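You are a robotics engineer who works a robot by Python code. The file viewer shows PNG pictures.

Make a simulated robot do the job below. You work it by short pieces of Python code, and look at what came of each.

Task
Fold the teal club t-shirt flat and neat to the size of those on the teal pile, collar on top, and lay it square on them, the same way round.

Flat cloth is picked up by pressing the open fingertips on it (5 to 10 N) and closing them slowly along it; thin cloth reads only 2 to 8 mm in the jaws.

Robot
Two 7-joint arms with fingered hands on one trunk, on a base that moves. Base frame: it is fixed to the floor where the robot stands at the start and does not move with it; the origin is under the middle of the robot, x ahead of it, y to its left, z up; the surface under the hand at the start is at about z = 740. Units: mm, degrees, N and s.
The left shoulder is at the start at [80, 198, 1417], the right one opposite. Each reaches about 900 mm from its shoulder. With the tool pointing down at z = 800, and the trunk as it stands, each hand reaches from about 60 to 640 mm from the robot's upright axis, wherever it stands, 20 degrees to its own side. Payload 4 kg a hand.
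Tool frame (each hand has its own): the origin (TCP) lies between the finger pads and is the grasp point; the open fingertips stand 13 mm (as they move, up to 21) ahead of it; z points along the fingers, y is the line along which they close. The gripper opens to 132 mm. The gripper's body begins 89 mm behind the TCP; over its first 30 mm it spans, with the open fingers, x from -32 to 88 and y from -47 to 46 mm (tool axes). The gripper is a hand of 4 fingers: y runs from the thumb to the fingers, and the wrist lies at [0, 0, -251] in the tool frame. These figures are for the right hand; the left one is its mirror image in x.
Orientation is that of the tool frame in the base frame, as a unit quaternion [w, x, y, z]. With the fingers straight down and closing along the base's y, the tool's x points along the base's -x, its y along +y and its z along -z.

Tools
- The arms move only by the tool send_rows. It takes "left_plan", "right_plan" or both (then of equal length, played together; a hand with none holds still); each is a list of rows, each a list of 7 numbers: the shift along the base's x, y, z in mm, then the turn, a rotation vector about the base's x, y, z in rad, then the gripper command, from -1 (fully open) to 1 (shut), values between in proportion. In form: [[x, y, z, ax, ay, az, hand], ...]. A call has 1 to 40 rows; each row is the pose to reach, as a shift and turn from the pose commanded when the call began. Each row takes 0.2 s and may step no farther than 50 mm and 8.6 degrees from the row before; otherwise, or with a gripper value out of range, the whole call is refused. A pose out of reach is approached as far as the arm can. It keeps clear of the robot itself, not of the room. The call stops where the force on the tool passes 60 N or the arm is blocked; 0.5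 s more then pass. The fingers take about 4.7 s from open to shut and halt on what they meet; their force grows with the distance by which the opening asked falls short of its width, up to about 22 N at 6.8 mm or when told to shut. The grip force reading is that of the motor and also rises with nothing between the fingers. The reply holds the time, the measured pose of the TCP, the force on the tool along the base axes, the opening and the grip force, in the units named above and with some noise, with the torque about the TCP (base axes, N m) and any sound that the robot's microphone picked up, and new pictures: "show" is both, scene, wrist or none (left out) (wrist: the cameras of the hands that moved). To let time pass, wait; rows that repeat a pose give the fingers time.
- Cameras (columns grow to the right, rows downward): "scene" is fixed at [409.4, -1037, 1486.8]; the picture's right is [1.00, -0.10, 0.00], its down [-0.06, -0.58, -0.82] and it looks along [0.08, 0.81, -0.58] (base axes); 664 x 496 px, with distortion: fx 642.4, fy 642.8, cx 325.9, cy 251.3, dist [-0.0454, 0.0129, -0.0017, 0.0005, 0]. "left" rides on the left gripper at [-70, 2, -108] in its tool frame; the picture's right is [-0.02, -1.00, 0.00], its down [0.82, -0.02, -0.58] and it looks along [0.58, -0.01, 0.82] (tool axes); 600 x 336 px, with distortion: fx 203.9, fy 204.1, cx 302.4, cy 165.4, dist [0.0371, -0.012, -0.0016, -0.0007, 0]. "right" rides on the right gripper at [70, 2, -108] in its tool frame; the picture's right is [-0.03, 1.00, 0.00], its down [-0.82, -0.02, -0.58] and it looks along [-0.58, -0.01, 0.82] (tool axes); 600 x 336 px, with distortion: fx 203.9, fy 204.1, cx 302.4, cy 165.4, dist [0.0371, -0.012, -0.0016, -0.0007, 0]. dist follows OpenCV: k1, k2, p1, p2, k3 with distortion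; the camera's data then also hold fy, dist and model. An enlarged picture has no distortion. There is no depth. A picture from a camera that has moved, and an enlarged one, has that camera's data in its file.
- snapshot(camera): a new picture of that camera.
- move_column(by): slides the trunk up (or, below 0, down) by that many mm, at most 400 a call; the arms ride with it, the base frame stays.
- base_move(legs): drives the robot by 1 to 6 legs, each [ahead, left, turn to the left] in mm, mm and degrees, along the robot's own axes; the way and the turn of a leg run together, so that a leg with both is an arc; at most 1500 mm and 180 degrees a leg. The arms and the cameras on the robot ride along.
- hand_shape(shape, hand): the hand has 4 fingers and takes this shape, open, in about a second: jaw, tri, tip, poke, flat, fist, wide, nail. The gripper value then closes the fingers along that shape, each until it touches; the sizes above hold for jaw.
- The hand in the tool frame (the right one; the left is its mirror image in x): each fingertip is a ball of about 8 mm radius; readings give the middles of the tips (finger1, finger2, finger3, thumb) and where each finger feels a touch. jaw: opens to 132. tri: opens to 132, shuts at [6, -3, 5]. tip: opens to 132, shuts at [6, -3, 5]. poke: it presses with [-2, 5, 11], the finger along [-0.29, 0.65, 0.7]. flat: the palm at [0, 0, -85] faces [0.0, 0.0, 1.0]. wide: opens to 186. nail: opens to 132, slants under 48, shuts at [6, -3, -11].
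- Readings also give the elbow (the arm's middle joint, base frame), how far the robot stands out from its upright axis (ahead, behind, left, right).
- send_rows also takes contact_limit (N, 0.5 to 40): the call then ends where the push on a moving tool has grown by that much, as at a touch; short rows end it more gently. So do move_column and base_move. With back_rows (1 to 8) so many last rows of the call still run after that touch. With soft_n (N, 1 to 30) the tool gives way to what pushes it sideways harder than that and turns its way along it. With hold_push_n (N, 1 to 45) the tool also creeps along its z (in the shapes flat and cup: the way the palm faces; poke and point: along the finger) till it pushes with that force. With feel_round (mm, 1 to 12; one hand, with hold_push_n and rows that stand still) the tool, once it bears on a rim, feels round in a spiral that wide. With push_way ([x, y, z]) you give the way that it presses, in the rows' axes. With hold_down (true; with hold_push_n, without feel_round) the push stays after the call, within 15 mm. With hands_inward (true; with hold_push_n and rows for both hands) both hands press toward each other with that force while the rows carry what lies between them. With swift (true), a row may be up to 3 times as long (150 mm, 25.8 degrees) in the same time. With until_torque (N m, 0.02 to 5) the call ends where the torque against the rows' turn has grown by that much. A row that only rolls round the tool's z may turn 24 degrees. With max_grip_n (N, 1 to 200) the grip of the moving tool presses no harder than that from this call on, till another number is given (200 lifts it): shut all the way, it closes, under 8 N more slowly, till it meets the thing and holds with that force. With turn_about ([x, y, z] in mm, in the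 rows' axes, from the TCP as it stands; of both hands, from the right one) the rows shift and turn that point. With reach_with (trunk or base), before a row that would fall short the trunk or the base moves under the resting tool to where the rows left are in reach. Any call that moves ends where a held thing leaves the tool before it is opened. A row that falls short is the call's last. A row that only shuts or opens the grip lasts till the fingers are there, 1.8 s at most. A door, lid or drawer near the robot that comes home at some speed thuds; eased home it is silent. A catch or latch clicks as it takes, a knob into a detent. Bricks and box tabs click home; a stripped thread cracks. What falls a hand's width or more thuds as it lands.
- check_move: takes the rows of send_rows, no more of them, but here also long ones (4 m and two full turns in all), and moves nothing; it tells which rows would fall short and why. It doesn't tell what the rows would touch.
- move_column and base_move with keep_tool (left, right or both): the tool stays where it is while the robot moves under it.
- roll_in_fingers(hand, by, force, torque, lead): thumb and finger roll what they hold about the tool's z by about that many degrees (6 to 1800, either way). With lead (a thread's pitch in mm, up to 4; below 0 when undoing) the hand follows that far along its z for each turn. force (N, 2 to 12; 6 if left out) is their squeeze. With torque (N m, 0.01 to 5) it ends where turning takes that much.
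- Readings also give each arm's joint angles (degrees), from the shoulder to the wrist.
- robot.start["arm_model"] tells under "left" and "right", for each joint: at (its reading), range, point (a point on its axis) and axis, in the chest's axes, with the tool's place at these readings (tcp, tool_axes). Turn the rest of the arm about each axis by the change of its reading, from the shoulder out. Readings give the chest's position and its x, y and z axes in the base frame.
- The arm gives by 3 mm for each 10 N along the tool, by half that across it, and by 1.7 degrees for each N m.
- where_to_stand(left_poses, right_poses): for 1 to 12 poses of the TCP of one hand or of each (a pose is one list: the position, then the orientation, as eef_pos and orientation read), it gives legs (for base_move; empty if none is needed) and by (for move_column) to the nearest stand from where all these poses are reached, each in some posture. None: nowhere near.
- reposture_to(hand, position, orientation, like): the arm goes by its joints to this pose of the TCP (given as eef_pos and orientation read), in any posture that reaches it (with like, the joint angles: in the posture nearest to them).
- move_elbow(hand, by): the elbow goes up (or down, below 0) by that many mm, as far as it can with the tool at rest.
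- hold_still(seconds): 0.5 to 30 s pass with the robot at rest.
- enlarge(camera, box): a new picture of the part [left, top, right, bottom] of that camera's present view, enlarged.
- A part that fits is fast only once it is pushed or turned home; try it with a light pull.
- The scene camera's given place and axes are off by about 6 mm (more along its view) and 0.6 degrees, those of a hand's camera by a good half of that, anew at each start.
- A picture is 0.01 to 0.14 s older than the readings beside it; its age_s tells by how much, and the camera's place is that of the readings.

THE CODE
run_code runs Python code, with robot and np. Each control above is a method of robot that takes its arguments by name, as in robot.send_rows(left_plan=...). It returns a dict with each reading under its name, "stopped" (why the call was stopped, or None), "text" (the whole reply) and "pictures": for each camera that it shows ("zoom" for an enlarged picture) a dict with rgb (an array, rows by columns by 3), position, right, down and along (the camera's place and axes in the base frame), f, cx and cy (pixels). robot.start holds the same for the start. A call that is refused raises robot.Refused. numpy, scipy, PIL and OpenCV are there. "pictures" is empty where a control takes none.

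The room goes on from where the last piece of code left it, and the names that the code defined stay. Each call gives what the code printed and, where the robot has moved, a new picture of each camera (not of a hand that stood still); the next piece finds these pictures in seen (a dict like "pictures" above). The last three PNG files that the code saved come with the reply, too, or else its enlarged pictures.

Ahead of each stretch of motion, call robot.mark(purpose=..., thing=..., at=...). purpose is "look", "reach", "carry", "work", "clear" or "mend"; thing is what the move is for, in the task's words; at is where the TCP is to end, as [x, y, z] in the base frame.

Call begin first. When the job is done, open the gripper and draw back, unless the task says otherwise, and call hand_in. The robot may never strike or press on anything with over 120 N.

Request:
begin()

```text
The code runs in /workdir/runs/start0.
clock: 0.0
left_eef_pos: [458.7, -16.7, 941.6]
left_orientation: [0.0, -0.001, 1.0, -0.001]
left_force: [0.0, 0.0, 0.0]
left_ft_torque: [0.0, 0.0, 0.0]
left_grip_width: 131.9
left_grasp_force: 0.1
left_shape: jaw
left_fingertips: [[-17.7, 73.7, 5.3], [18.2, 74.5, 4.9], [19.0, -73.8, 5.0], [-17.9, -73.6, 5.6]]
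left_joint angles: [-29.5, 8.8, 17.7, 82.8, 125.6, 140.6, -114.9]
left_elbow: [196.0, 132.0, 1117.0]
right_eef_pos: [338.3, -311.5, 1002.8]
right_orientation: [0.0, 0.001, 1.0, 0.0]
right_force: [0.0, 0.0, 0.0]
right_ft_torque: [0.0, 0.0, 0.0]
right_grip_width: 131.9
right_grasp_force: 0.1
right_shape: jaw
right_fingertips: [[17.7, 74.1, 4.7], [-18.1, 74.3, 5.7], [-17.8, -73.5, 4.8], [18.1, -74.2, 4.4]]
right_joint angles: [23.8, -40.1, 62.6, 92.9, 114.3, 154.6, 0.6]
right_elbow: [70.0, -193.0, 1147.0]
trunk travel left (down, up): [-826.0, 14.0]
robot x, y, heading: [-0.6, 0.4, -0.0]
stands out: [550.0, 280.0, 290.0, 390.0]
chest position: [2.1, -1.1, 1426.5]
chest axes: [[1.0, 0.0, -0.0015], [0.0, 1.0, 0.0007], [0.0015, -0.0007, 1.0]]
at 0 s; pictures: scene, right, left
```

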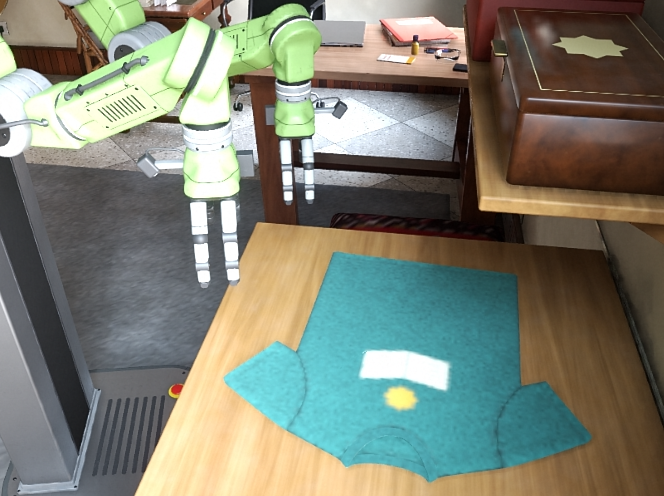

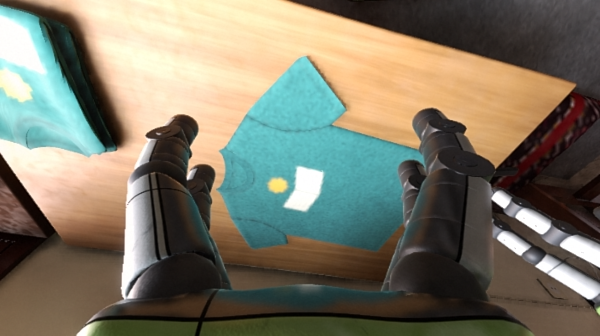

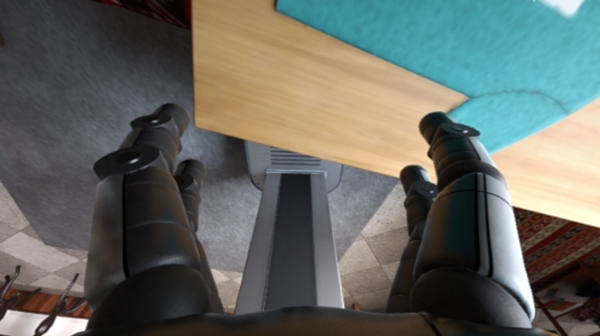

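```python
import numpy as np, cv2, json
from PIL import Image
st=robot.start
print(st.keys())
for k,v in st['pictures'].items():
    print(k,{a:(b if a!='rgb' else b.shape) for a,b in v.items()})
print(json.dumps(st['arm_model'],default=lambda o:o.tolist() if hasattr(o,'tolist') else str(o)))
for k,v in st['pictures'].items():
    Image.fromarray(v['rgb']).resize((v['rgb'].shape[1]*2,v['rgb'].shape[0]*2),Image.LANCZOS).save(f'{k}0.png')
```

```text
dict_keys(['stopped', 'text', 'clock', 'left_eef_pos', 'left_orientation', 'left_force', 'left_ft_torque', 'left_grip_width', 'left_grasp_force', 'left_shape', 'left_fingertips', 'left_joint angles', 'left_elbow', 'right_eef_pos', 'right_orientation', 'right_force', 'right_ft_torque', 'right_grip_width', 'right_grasp_force', 'right_shape', 'right_fingertips', 'right_joint angles', 'right_elbow', 'trunk travel left (down, up)', 'robot x, y, heading', 'stands out', 'chest position', 'chest axes', 'pictures', 'arm_model'])
scene {'position': array([  409.4, -1037. ,  1486.8]), 'right': array([ 0.9954, -0.0956,  0.    ]), 'down': array([-0.0553, -0.5752, -0.8161]), 'along': array([ 0.0781,  0.8124, -0.5779]), 'f': 642.4, 'cx': 325.9, 'cy': 251.3, 'fy': 642.8, 'dist': array([-0.0454,  0.0129, -0.0017,  0.0005,  0.    ]), 'model': 'radial', 'age_s': 0.103, 'rgb': (496, 664, 3)}
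right {'position': array([ 268.4, -309.8, 1110.9]), 'right': array([0.0276, 0.9996, 0.0014]), 'down': array([ 0.8166, -0.0233,  0.5768]), 'along': array([ 0.5766, -0.0148, -0.8169]), 'f': 203.9, 'cx': 302.4, 'cy': 165.4, 'fy': 204.1, 'dist': array([ 0.0371, -0.012 , -0.0016, -0.0007,  0.    ]), 'model': 'radial', 'age_s': 0.08, 'rgb': (336, 600, 3)}
left {'position': array([ 528.3,  -13.8, 1049.8]), 'right': array([ 2.580e-02, -9.997e-01,  2.000e-04]), 'down': array([-0.8154, -0.0208,  0.5786]), 'along': array([-0.5784, -0.0152, -0.8156]), 'f': 203.9, 'cx': 302.4, 'cy': 165.4, 'fy': 204.1, 'dist': array([ 0.0371, -0.012 , -0.0016, -0.0007,  0.    ]), 'model': 'radial', 'age_s': 0.095, 'rgb': (336, 600, 3)}
{"left": {"at": [-29.48, 8.85, 17.7, 82.82, 125.64, 140.62, -114.86], "range": [[-107.0, 107.0], [-66.0, 124.0], [-26.0, 95.0], [2.0, 147.0], [-164.0, 164.0], [-164.0, 164.0], [-172.0, 172.0]], "point": [[77.8, 198.7, 90.2], [77.9, 198.6, -9.9], [100.7, 185.7, -175.8], [194.3, 132.8, -309.7], [284.9, 81.6, -311.2], [455.1, -14.6, -242.0], [455.4, -14.8, -312.0]], "axis": [[-0.0015, 0.0007, 1.0], [-0.4921, -0.8705, -0.0001], [-0.4921, -0.8705, -0.0001], [-0.4921, -0.8705, -0.0001], [-0.8208, 0.464, -0.3333], [-0.3664, 0.7867, 0.4969], [-0.0032, 0.0027, 1.0]], "slides": [false, false, false, false, false, false, false], "tcp": [455.9, -15.3, -493.4], "tool_axes": [[-1.0, -0.0011, -0.0032], [-0.001, 1.0, -0.0027], [0.0032, -0.0027, -1.0]]}, "right": {"at": [23.82, -40.14, 62.6, 92.92, 114.3, 154.58, 0.57], "range": [[-107.0, 107.0], [-66.0, 124.0], [-26.0, 95.0], [2.0, 147.0], [-164.0, 164.0], [-164.0, 164.0], [-172.0, 172.0]], "point": [[77.8, -196.4, 90.4], [77.9, -196.5, -9.6], [-20.9, -152.9, -138.2], [68.4, -192.3, -279.4], [163.2, -234.2, -270.0], [334.6, -309.8, -180.7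], [334.8, -309.9, -250.7]], "axis": [[0.0015, -0.0007, -1.0], [-0.4038, -0.9148, 0.0001], [-0.4038, -0.9148, 0.0001], [-0.4038, -0.9148, 0.0001], [0.8259, -0.3645, 0.4301], [0.8675, 0.0066, -0.4974], [0.0032, -0.0011, -1.0]], "slides": [false, false, false, false, false, false, false], "tcp": [335.4, -310.1, -432.1], "tool_axes": [[-1.0, 0.0017, -0.0032], [0.0017, 1.0, -0.0011], [0.0032, -0.0011, -1.0]]}}
at 0 s; pictures: scene0.png, right0.png, left0.png
```

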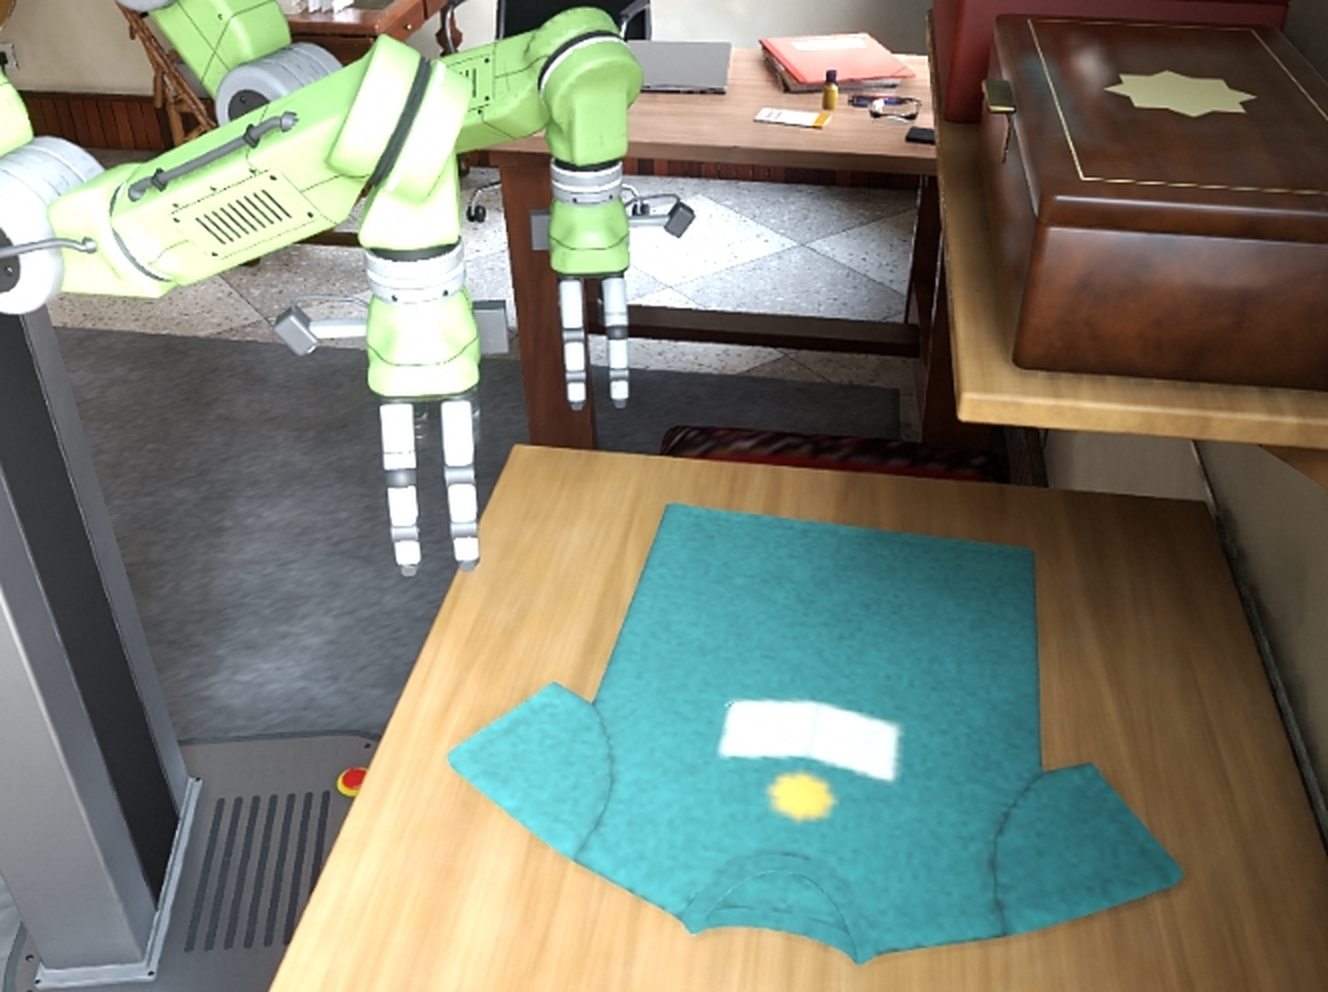

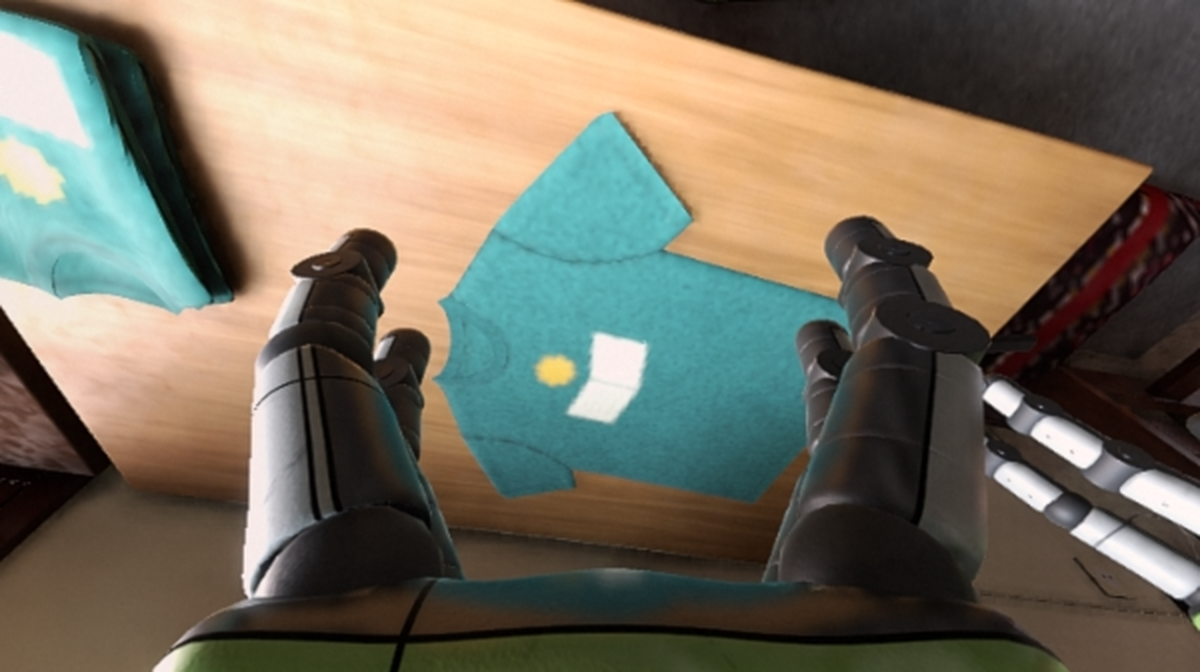

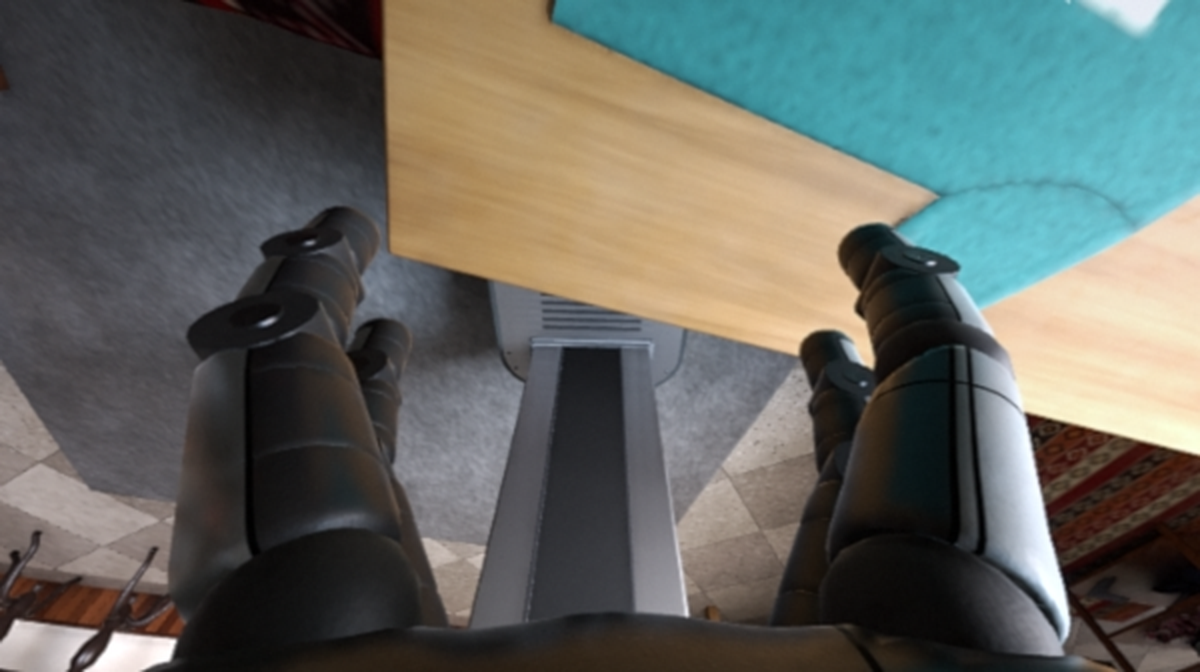

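```python
def K(p): return np.array([[p['f'],0,p['cx']],[0,p.get('fy',p['f']),p['cy']],[0,0,1.]])
def D(p):
    d=p.get('dist',None)
    return np.zeros(5) if d is None else np.array(d,float)
def Rm(p): return np.array([p['right'],p['down'],p['along']],float)
def ray(p,uv):
    uv=np.array(uv,float).reshape(-1,1,2)
    n=cv2.undistortPointsIter(uv,K(p),D(p),None,None,(cv2.TERM_CRITERIA_COUNT|cv2.TERM_CRITERIA_EPS,50,1e-9)).reshape(-1,2)
    return np.c_[n,np.ones(len(n))]@Rm(p)
def bp(p,uv,z=740):
    r=ray(p,uv);t=(z-p['position'][2])/r[:,2]
    return np.array(p['position'])+r*t[:,None]
def proj(p,P):
    P=np.array(P,float).reshape(-1,3)
    c=(P-p['position'])@Rm(p).T
    zz=np.where(c[:,2]>1e-3,c[:,2],np.nan)
    x=c[:,0]/zz;y=c[:,1]/zz
    k1,k2,p1,p2,k3=D(p);r2=x*x+y*y
    bad=r2>4.0
    f=1+k1*r2+k2*r2**2+k3*r2**3
    xd=x*f+2*p1*x*y+p2*(r2+2*x*x);yd=y*f+p1*(r2+2*y*y)+2*p2*x*y
    uv=np.c_[p['f']*xd+p['cx'],p.get('fy',p['f'])*yd+p['cy']]
    uv[bad]=np.nan
    return uv
def ortho(p,z=740,xr=(100,1000),yr=(-900,250),s=1.0,grid=100):
    # picture: up=+x, left=+y
    xs=np.arange(xr[1],xr[0],-1/s);ys=np.arange(yr[1],yr[0],-1/s)
    X,Y=np.meshgrid(xs,ys,indexing='ij')
    uv=proj(p,np.c_[X.ravel(),Y.ravel(),np.full(X.size,z)])
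    uv=np.nan_to_num(uv,nan=-10).astype(np.float32)
    im=cv2.remap(p['rgb'],uv[:,0].reshape(X.shape),uv[:,1].reshape(X.shape),cv2.INTER_CUBIC)
    im=np.ascontiguousarray(im)
    if grid:
        ov=im.copy()
        for x in np.arange(np.ceil(xr[0]/grid)*grid,xr[1],grid):
            r=int(round((xr[1]-x)*s));cv2.line(ov,(0,r),(im.shape[1],r),(255,255,255),1);cv2.putText(im,str(int(x)),(2,r-2),0,0.45,(255,0,0),1);cv2.putText(ov,str(int(x)),(2,r-2),0,0.45,(255,0,0),1)
        for y in np.arange(np.ceil(yr[0]/grid)*grid,yr[1],grid):
            c=int(round((yr[1]-y)*s));cv2.line(ov,(c,0),(c,im.shape[0]),(255,255,255),1);cv2.putText(im,str(int(y)),(c+2,12),0,0.45,(255,0,0),1);cv2.putText(ov,str(int(y)),(c+2,12),0,0.45,(255,0,0),1)
        im=cv2.addWeighted(im,0.7,ov,0.3,0)
    return im
def save(n,im): Image.fromarray(im).save(n)
P0=st['pictures']
for k in ['scene','right','left']:
    save(f'o_{k}.png',ortho(P0[k],xr=(0,1100),yr=(-1100,300)))
```

```text
at 0 s; pictures: o_scene.png, o_right.png, o_left.png
```

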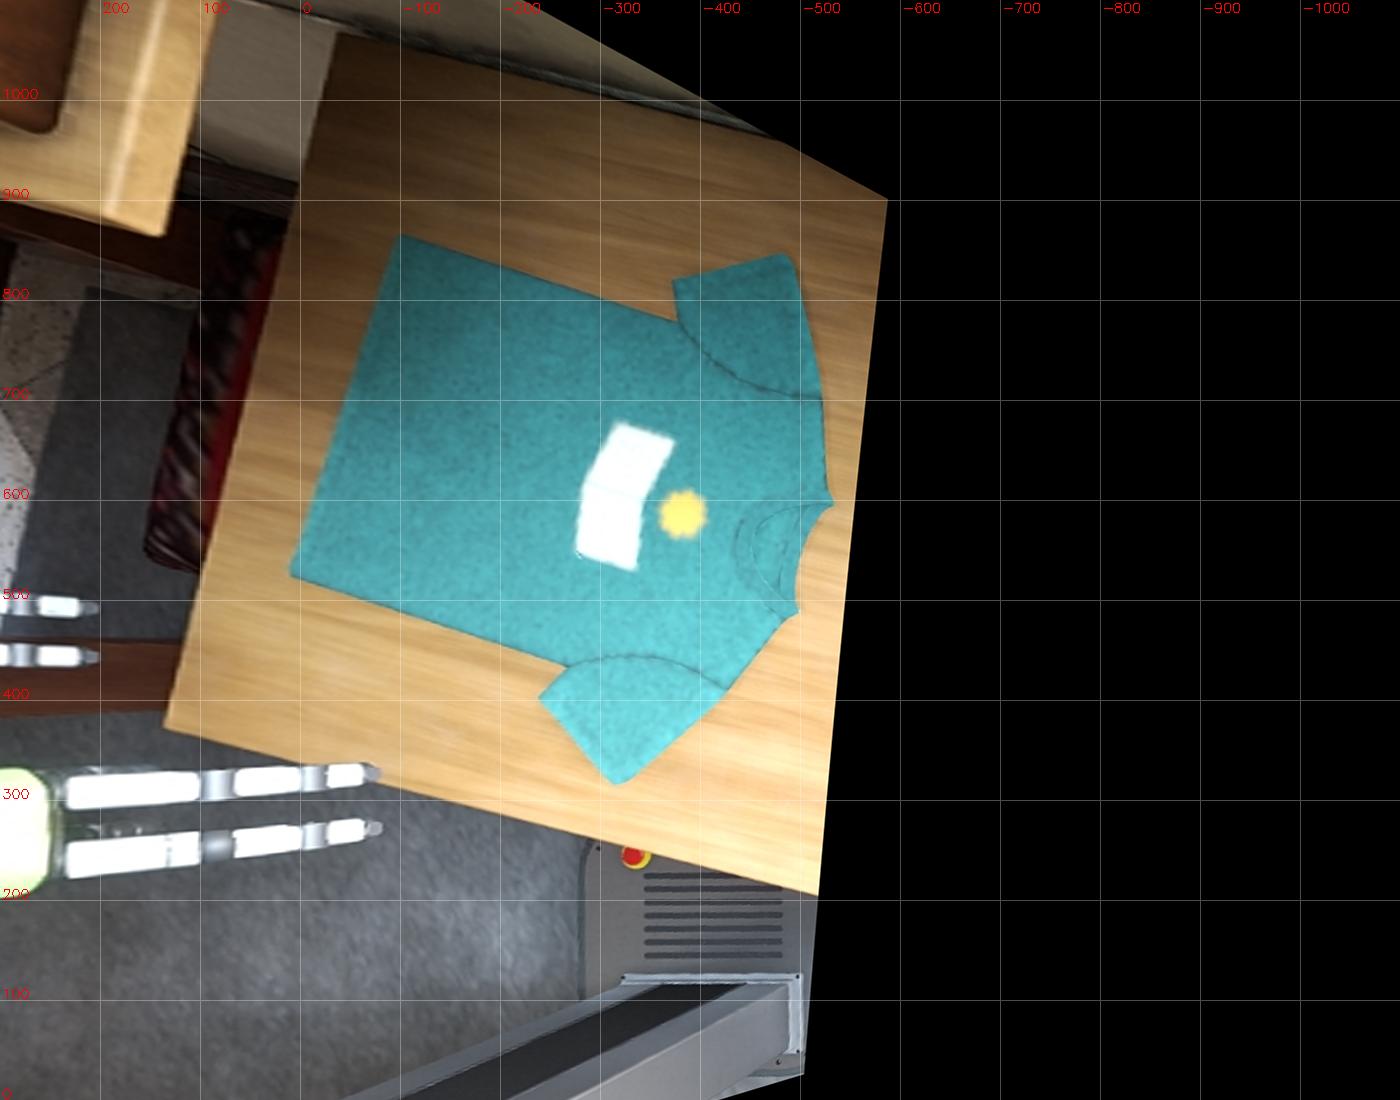

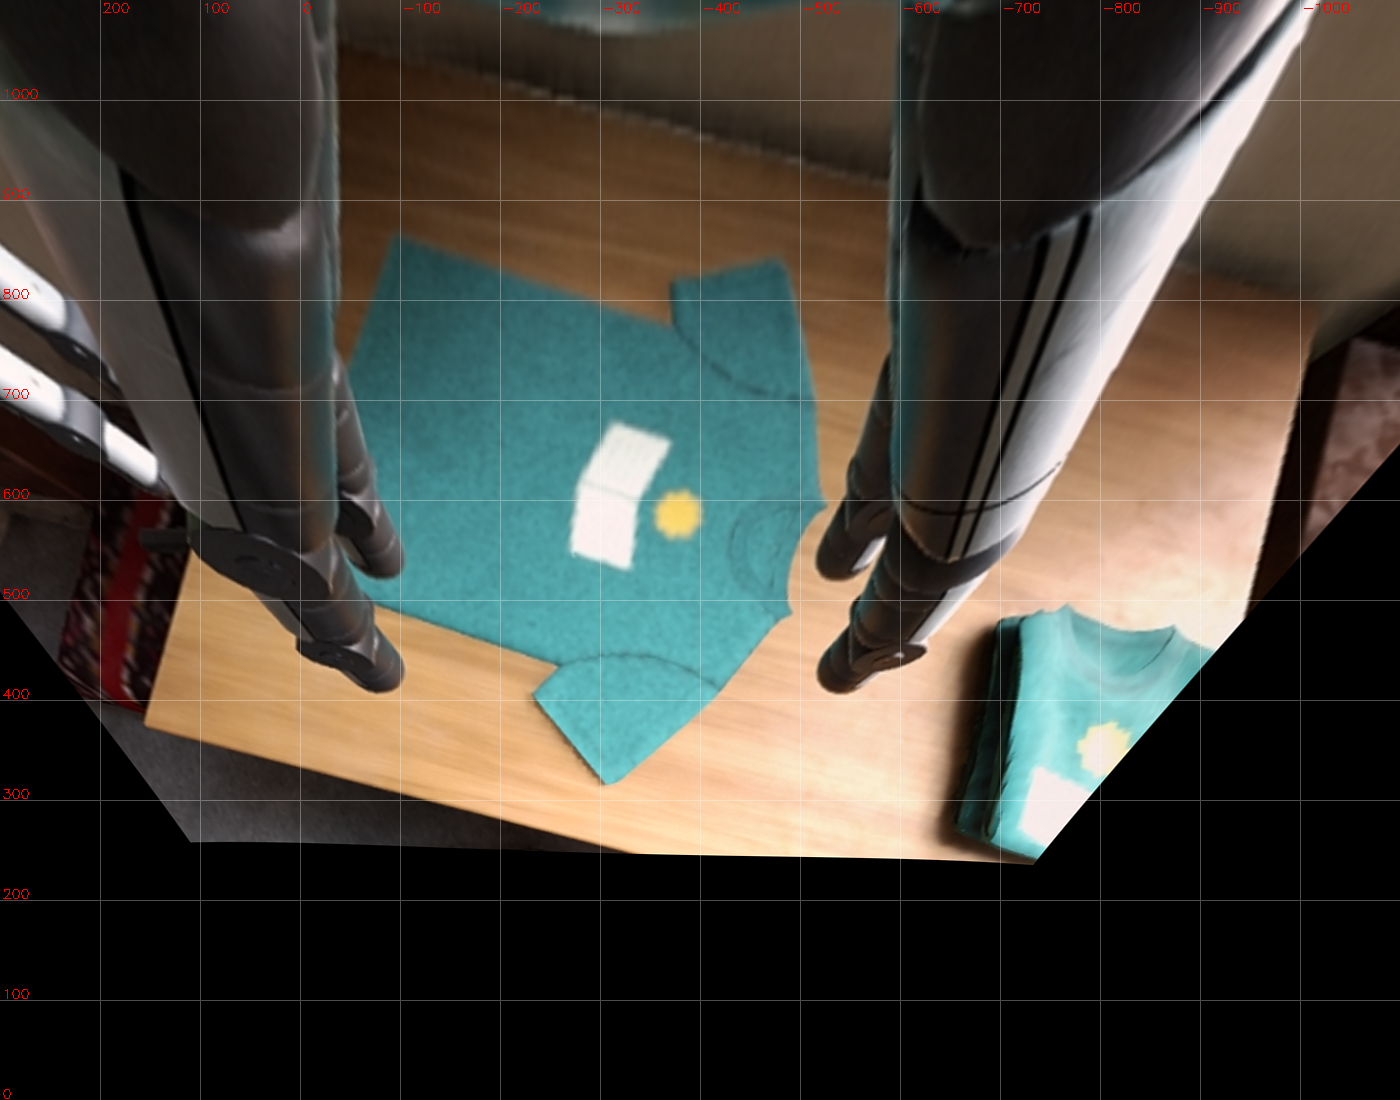

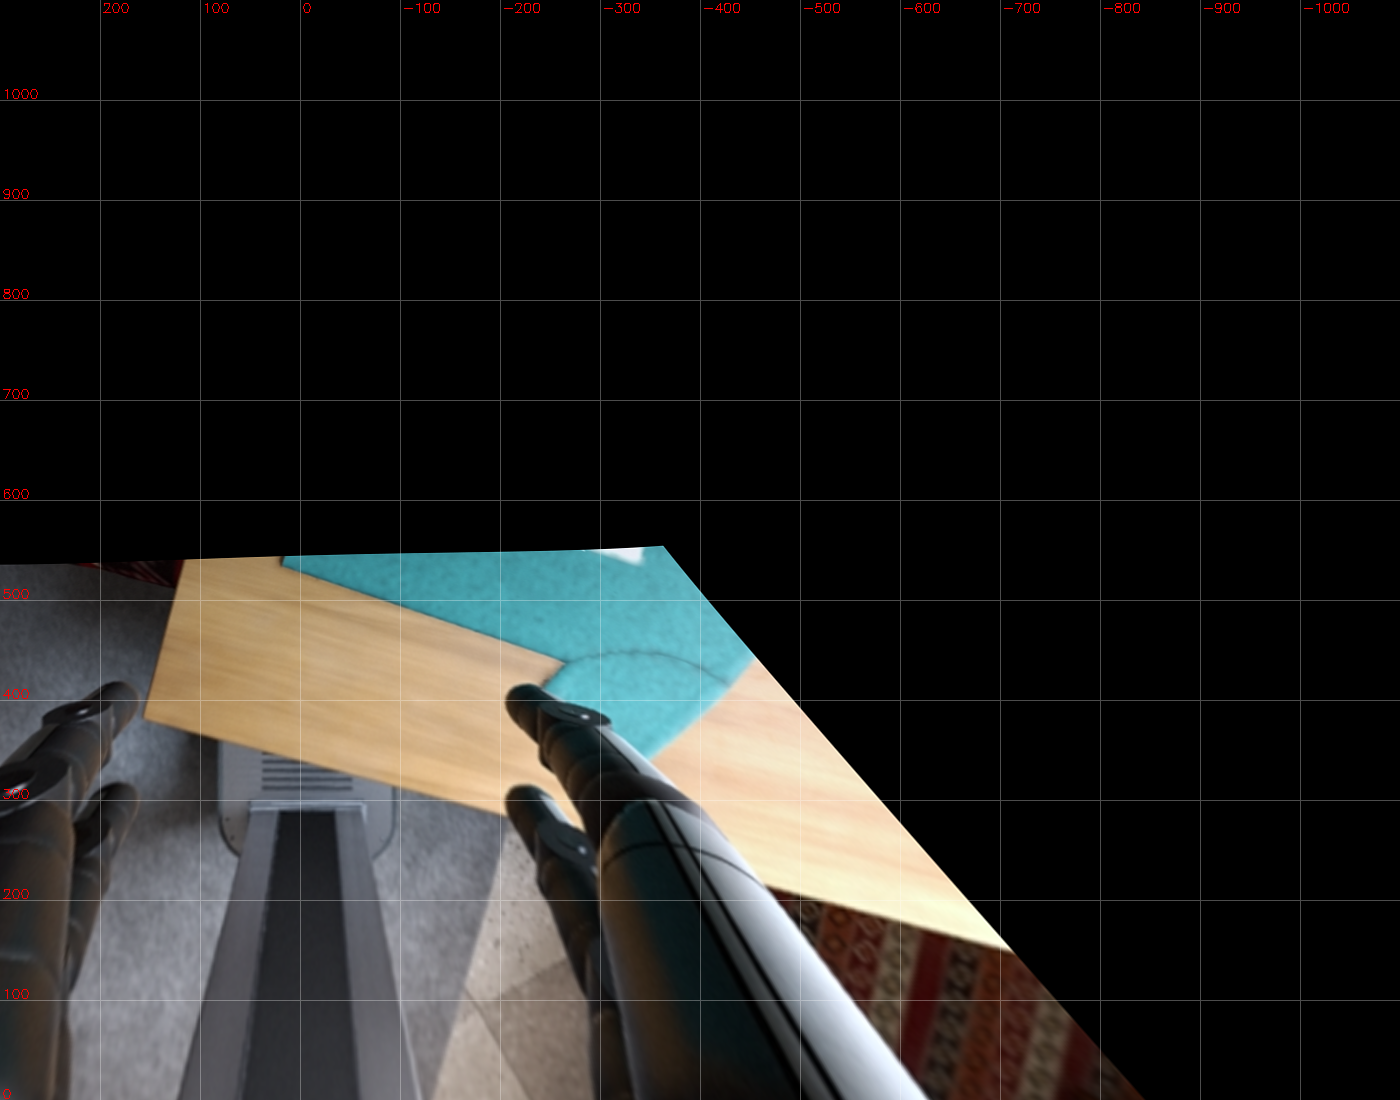

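```python
z1=robot.enlarge(camera='right',box=[0,0,170,170])['pictures']['zoom']
z2=robot.enlarge(camera='scene',box=[300,380,480,496])['pictures']['zoom']
z3=robot.enlarge(camera='scene',box=[440,120,664,330])['pictures']['zoom']
print({a:(b if a!='rgb' else b.shape) for a,b in z1.items()})
save('z1.png',z1['rgb']);save('z2.png',z2['rgb']);save('z3.png',z3['rgb'])
```

```text
{'position': array([ 268.4, -309.8, 1110.9]), 'right': array([0.0276, 0.9996, 0.0014]), 'down': array([ 0.8166, -0.0233,  0.5768]), 'along': array([ 0.5766, -0.0148, -0.8169]), 'f': 405.4, 'cx': 615.6, 'cy': 321.7, 'age_s': 0.08, 'rgb': (332, 600, 3)}
at 0 s; pictures: z1.png, z2.png, z3.png
```

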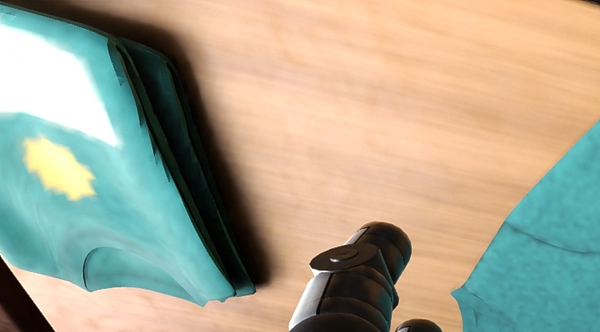

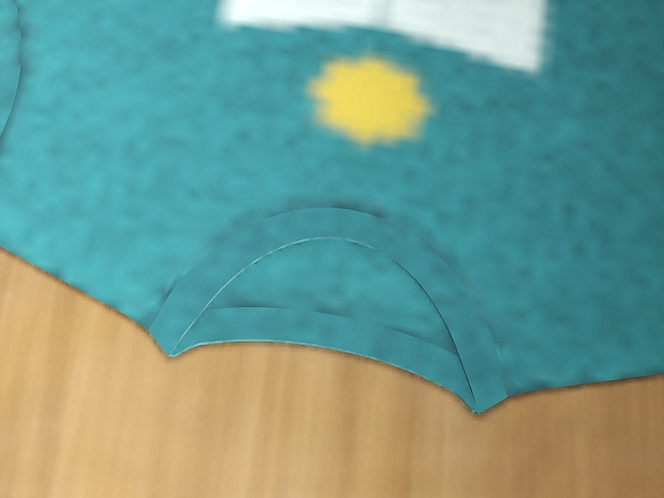

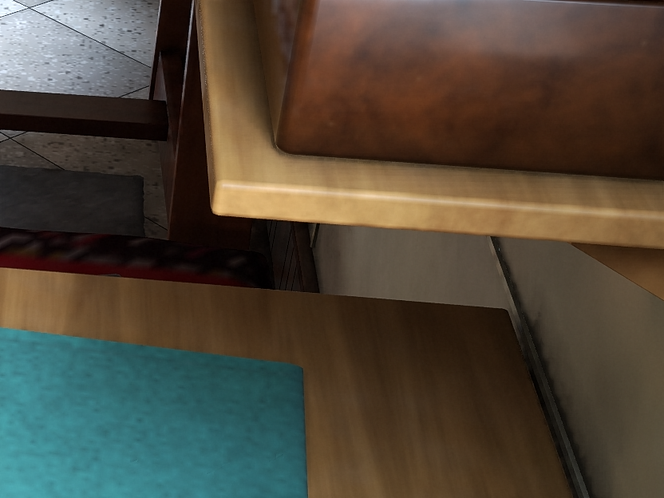

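```python
def tealmask(rgb):
    f=rgb.astype(float)
    s=(f[...,1]+f[...,2]-2*f[...,0])/(f.sum(2)+30)
    return s
zs=robot.enlarge(camera='scene',box=[200,230,620,496])['pictures']['zoom']
print(zs['rgb'].shape,zs['f'])
def outline(p,z=742,thr=0.0,seedxy=(600,-200),xr=(250,950),yr=(-650,150),s=2):
    o=ortho(p,z,xr,yr,s,grid=0)
    m=(tealmask(o)>thr).astype(np.uint8)
    m=cv2.morphologyEx(m,cv2.MORPH_OPEN,np.ones((3,3)))
    cs,_=cv2.findContours(m,cv2.RETR_EXTERNAL,cv2.CHAIN_APPROX_NONE)
    c=max(cs,key=cv2.contourArea)
    ap=cv2.approxPolyDP(c,3*s,True).reshape(-1,2)
    tow=lambda q:np.c_[xr[1]-q[:,1]/s,yr[1]-q[:,0]/s]
    return tow(c.reshape(-1,2)),tow(ap),o
c,ap,o=outline(zs)
print(ap.round(1))
save('o1.png',o)
zr=robot.enlarge(camera='right',box=[200,40,440,260])['pictures']['zoom']
c2,ap2,o2=outline(zr)
print(ap2.round(1))
save('o2.png',o2)
save('z1.png',zs['rgb'])
```

```text
(498, 664, 3) 1001.5
[[ 864.5 -103.5]
 [ 852.   -95. ]
 [ 527.     7.5]
 [ 434.  -267. ]
 [ 405.5 -241.5]
 [ 399.5 -241.5]
 [ 316.  -315.5]
 [ 318.  -326.5]
 [ 398.5 -419.5]
 [ 478.  -484.5]
 [ 488.  -500.5]
 [ 515.5 -496.5]
 [ 545.5 -502. ]
 [ 575.  -515. ]
 [ 598.5 -535. ]
 [ 615.5 -528. ]
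 [ 726.5 -520.5]
 [ 835.5 -494.5]
 [ 845.5 -486. ]
 [ 821.  -378. ]
 [ 818.5 -374. ]
 [ 778.5 -377. ]]
[[ 861.5  -96. ]
 [ 727.   -45. ]
 [ 709.5  -44. ]
 [ 690.5  -53.5]
 [ 647.5  -55.5]
 [ 643.   -67. ]
 [ 636.   -71.5]
 [ 608.   -63.5]
 [ 615.5  -71.5]
 [ 592.   -73.5]
 [ 598.5  -77.5]
 [ 593.5  -82. ]
 [ 536.5 -101.5]
 [ 523.5  -96. ]
 [ 521.5  -76. ]
 [ 530.5  -58. ]
 [ 550.   -41. ]
 [ 532.   -41.5]
 [ 516.5  -49.5]
 [ 492.5  -52.5]
 [ 486.   -57.5]
 [ 487.5  -66. ]
 [ 477.5  -70. ]
 [ 493.   -72. ]
 [ 495.   -76.5]
 [ 434.5 -255. ]
 [ 403.  -232.5]
 [ 318.5 -302. ]
 [ 318.  -316. ]
 [ 391.  -402. ]
 [ 472.5 -471. ]
 [ 486.  -490. ]
 [ 508.5 -485.5]
 [ 543.5 -491.5]
 [ 573.  -505. ]
 [ 595.  -524.5]
 [ 613.  -517. ]
 [ 711.  -511.5]
 [ 825.  -486.5]
 [ 839.5 -472.5]
 [ 819.  -375.5]
 [ 808.  -369. ]
 [ 778.  -371.5]
 [ 773.5 -365.5]]
at 0 s; pictures: o1.png, o2.png, z1.png
```

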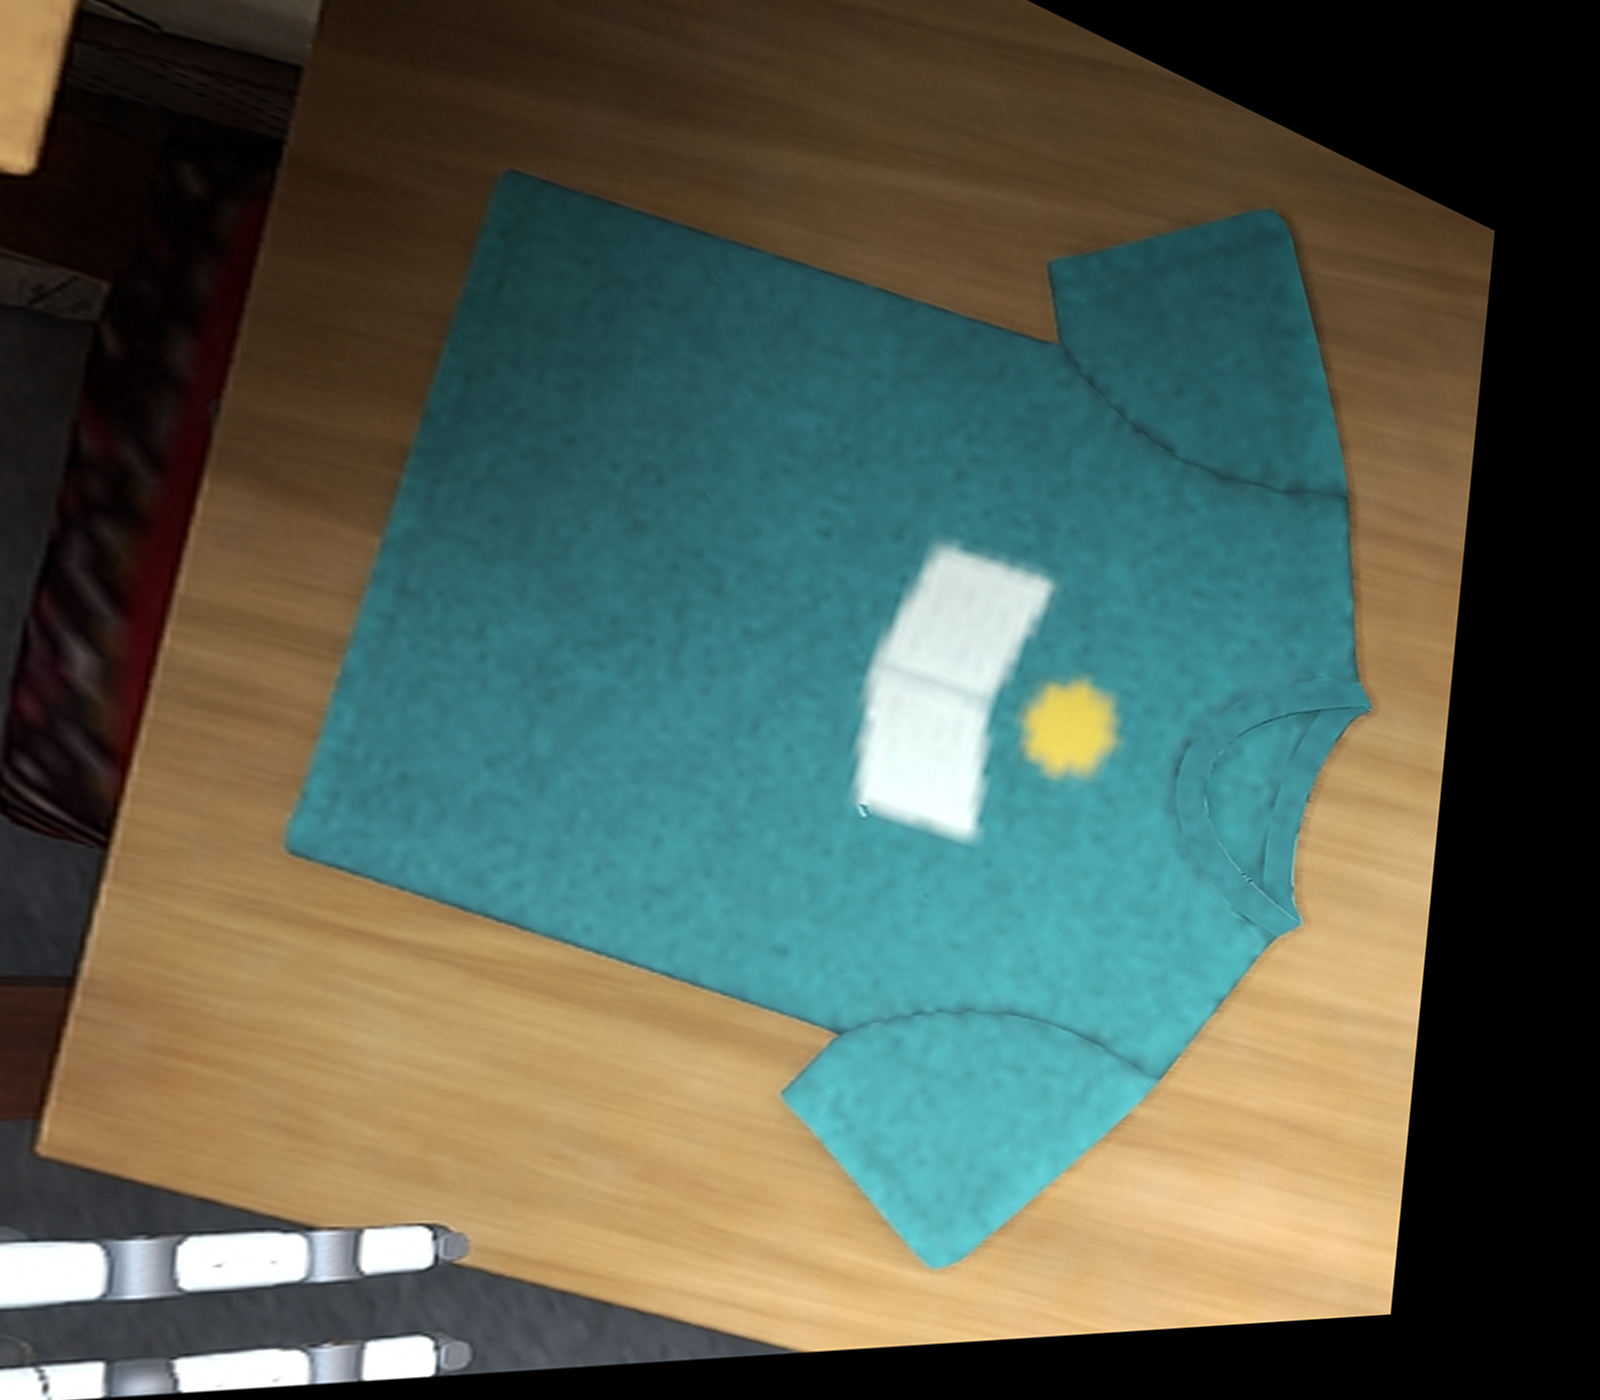

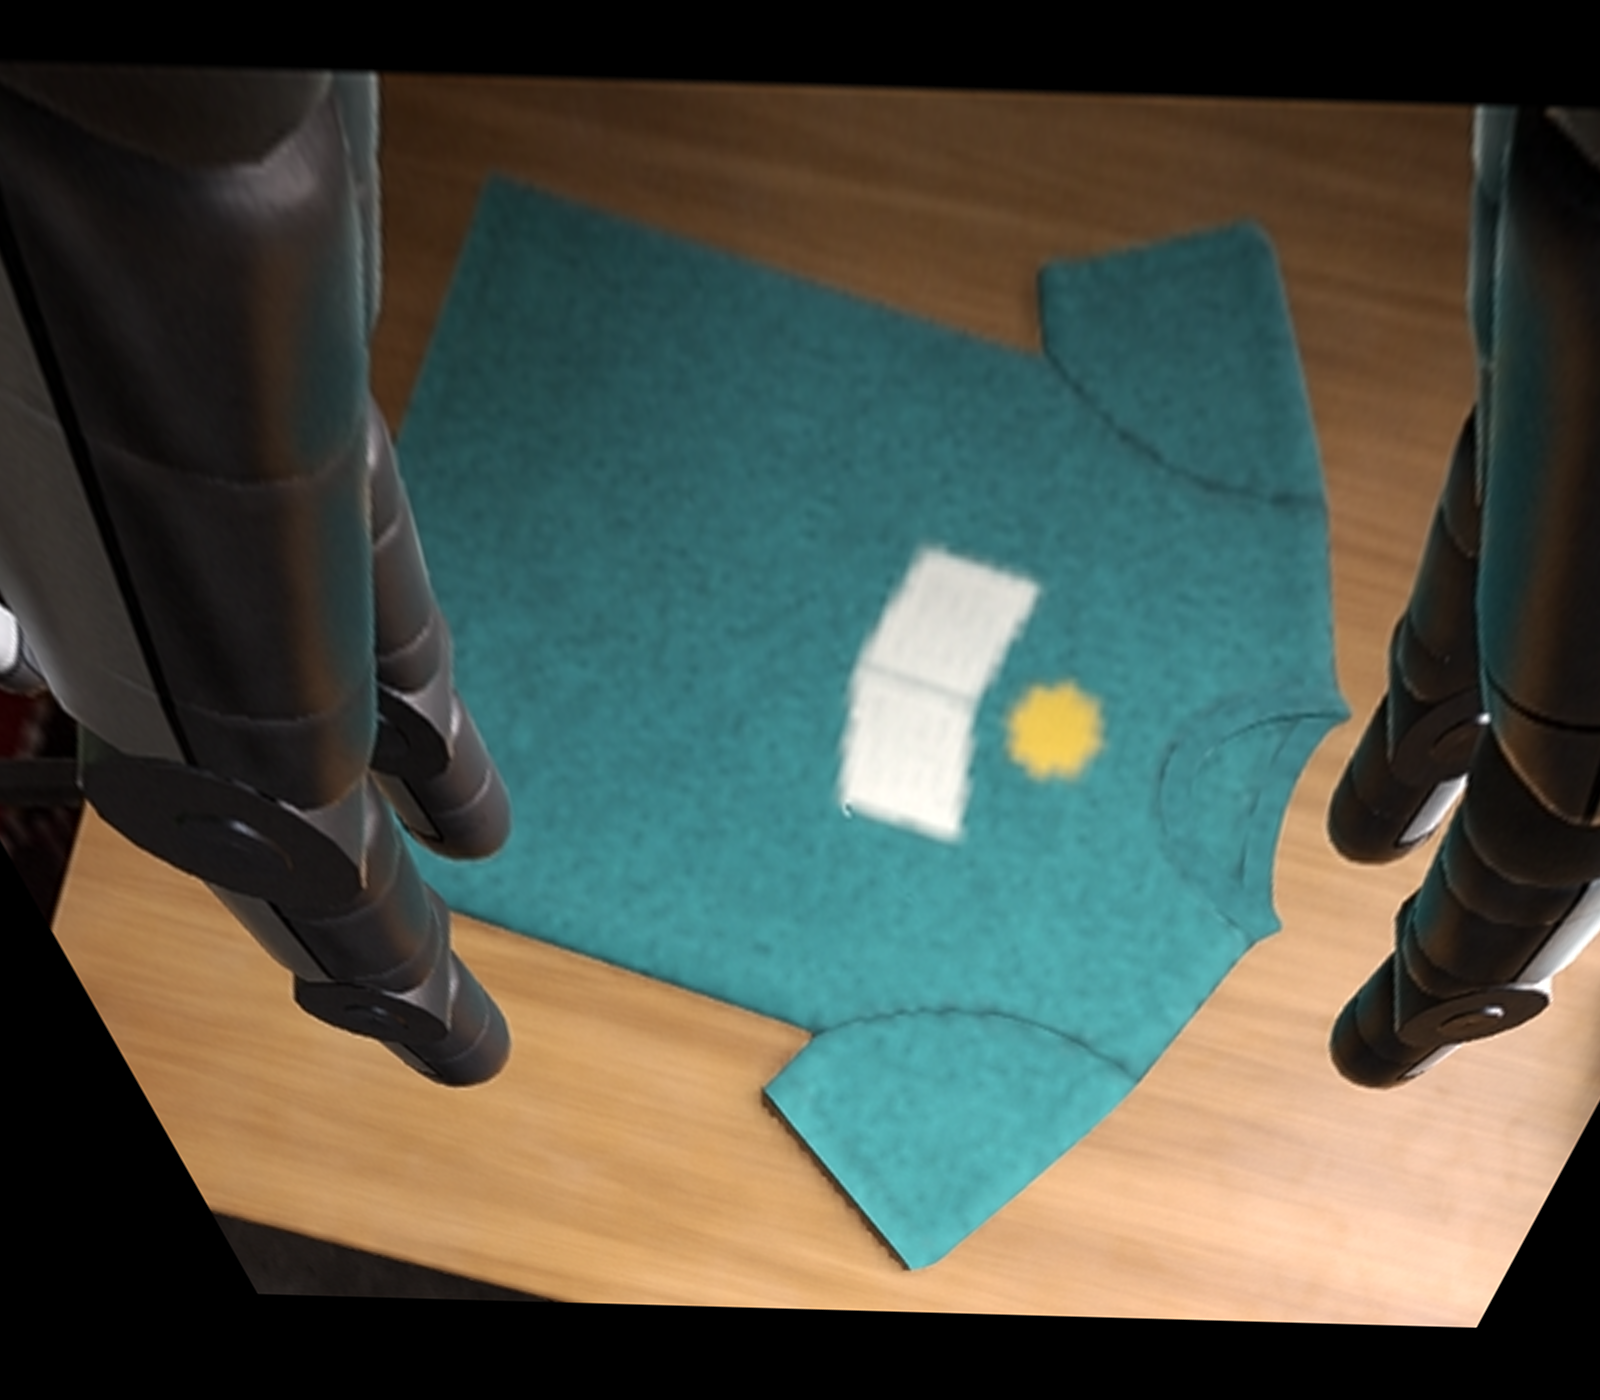

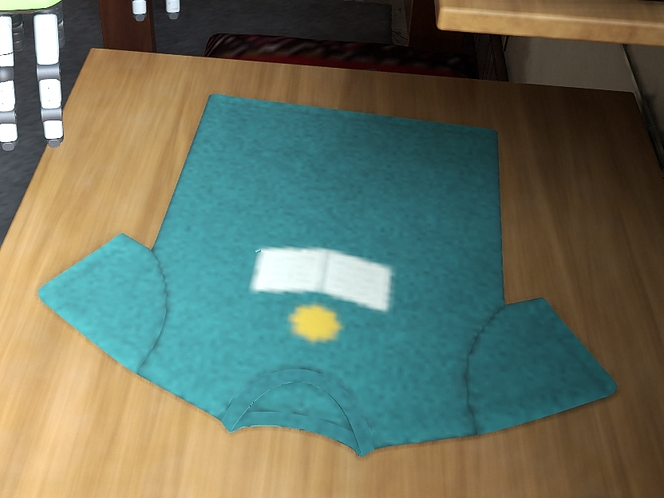

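```python
a=robot.enlarge(camera='right',box=[280,50,380,130])['pictures']['zoom']
b=robot.enlarge(camera='left',box=[240,0,340,56])['pictures']['zoom']
c_=robot.enlarge(camera='scene',box=[210,330,320,420])['pictures']['zoom']
save('z1.png',a['rgb']);save('z2.png',b['rgb']);save('z3.png',c_['rgb'])
```

```text
at 0 s; pictures: z1.png, z2.png, z3.png
```

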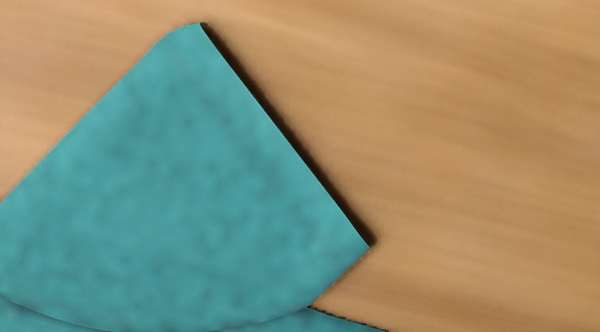

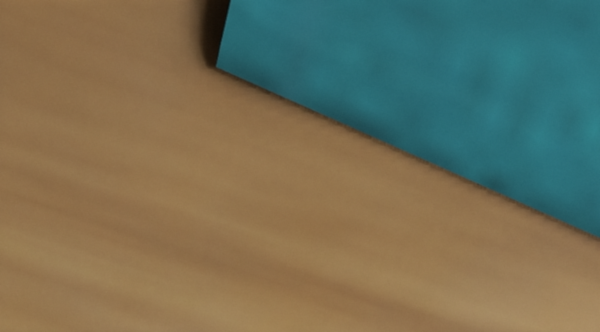

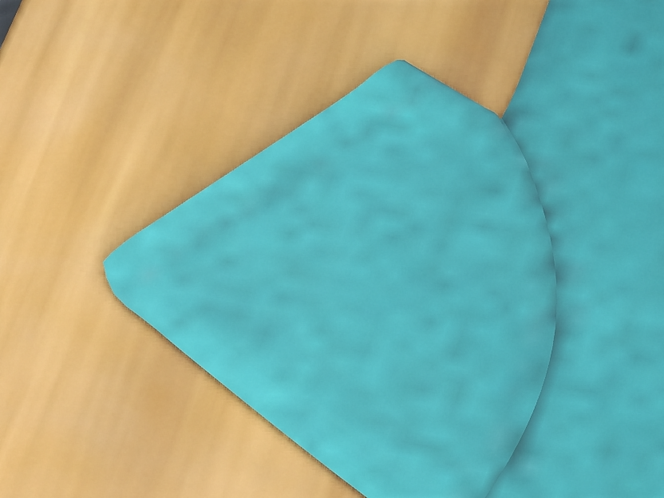

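```python
def tri(obs):
    A=np.zeros((3,3));b=np.zeros(3);rs=[]
    for p,uv in obs:
        r=ray(p,[uv])[0];r/=np.linalg.norm(r);M=np.eye(3)-np.outer(r,r);A+=M;b+=M@p['position'];rs.append((M,p['position']))
    X=np.linalg.solve(A,b)
    return X,[round(float(np.linalg.norm(M@(X-o))),1) for M,o in rs]
S,L,R=P0['scene'],P0['left'],P0['right']
print('col foot',tri([(S,(99,389)),(L,(265.5,170))]),tri([(S,(76,491)),(L,(326,170))]))
X,_=tri([(S,(99,389)),(L,(265.5,170))])
print('base pts',bp(S,[(185,368),(176,391),(92,372)],X[2]).round(),bp(L,[(246,142),(343,166),(250,175)],X[2]).round())
print('table corner',tri([(S,(257.5,222.5)),(L,(195,126.5)),(R,(576,84))]))
print('hem corner',tri([(S,(334,252)),(L,(276,11))]))
for p,pts in [(S,[(257.5,222.5),(135,495),(603,250)]),(L,[(195,126.5),(599,227)]),(R,[(576,84),(287,0),(66,243),(2,152)])]:
    print(bp(p,pts,740).round(1))
e=bp(L,[(195,126.5),(599,227)]);d=e[0]-e[1];print(np.degrees(np.arctan2(d[1],d[0]))-90)
e=bp(R,[(576,84),(287,0)]);d=e[0]-e[1];print(np.degrees(np.arctan2(d[1],d[0]))-90)
e=bp(S,[(257.5,222.5),(135,495)]);d=e[0]-e[1];print(np.degrees(np.arctan2(d[1],d[0]))-90)
a=robot.enlarge(camera='left',box=[220,110,400,210])['pictures']['zoom'];save('z1.png',a['rgb'])
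a=robot.enlarge(camera='scene',box=[0,330,220,496])['pictures']['zoom'];save('z2.png',a['rgb'])
a=robot.enlarge(camera='right',box=[0,170,300,336])['pictures']['zoom'];save('z3.png',a['rgb'])
```

```text
col foot (array([-66.49348075, 148.83236136, 250.88550766]), [3.3, 3.3]) (array([ -65.45474874, -146.92366879,  241.65413338]), [3.6, 3.6])
base pts [[152. 202. 251.]
 [136. 122. 251.]
 [-93. 209. 251.]] [[  82.  224.  251.]
 [ -37. -224.  251.]
 [-103.  229.  251.]]
table corner (array([375.32417659, 164.14108546, 726.58259312]), [5.6, 0.3, 5.6])
hem corner (array([530.74541174,  18.85896845, 732.63297396]), [3.3, 3.3])
[[ 374.3  133.4  740. ]
 [ 206.2 -517.3  740. ]
 [1071.1  -37.2  740. ]]
[[ 381.3  156.8  740. ]
 [ 149.7 -711.1  740. ]]
[[  374.9   155.6   740. ]
 [  247.3  -330.1   740. ]
 [  789.8 -1015.3   740. ]
 [  480.2  -937.4   740. ]]
-14.94355853667767
-14.724213820454935
-14.485134486431761
at 0 s; pictures: z1.png, z2.png, z3.png
```

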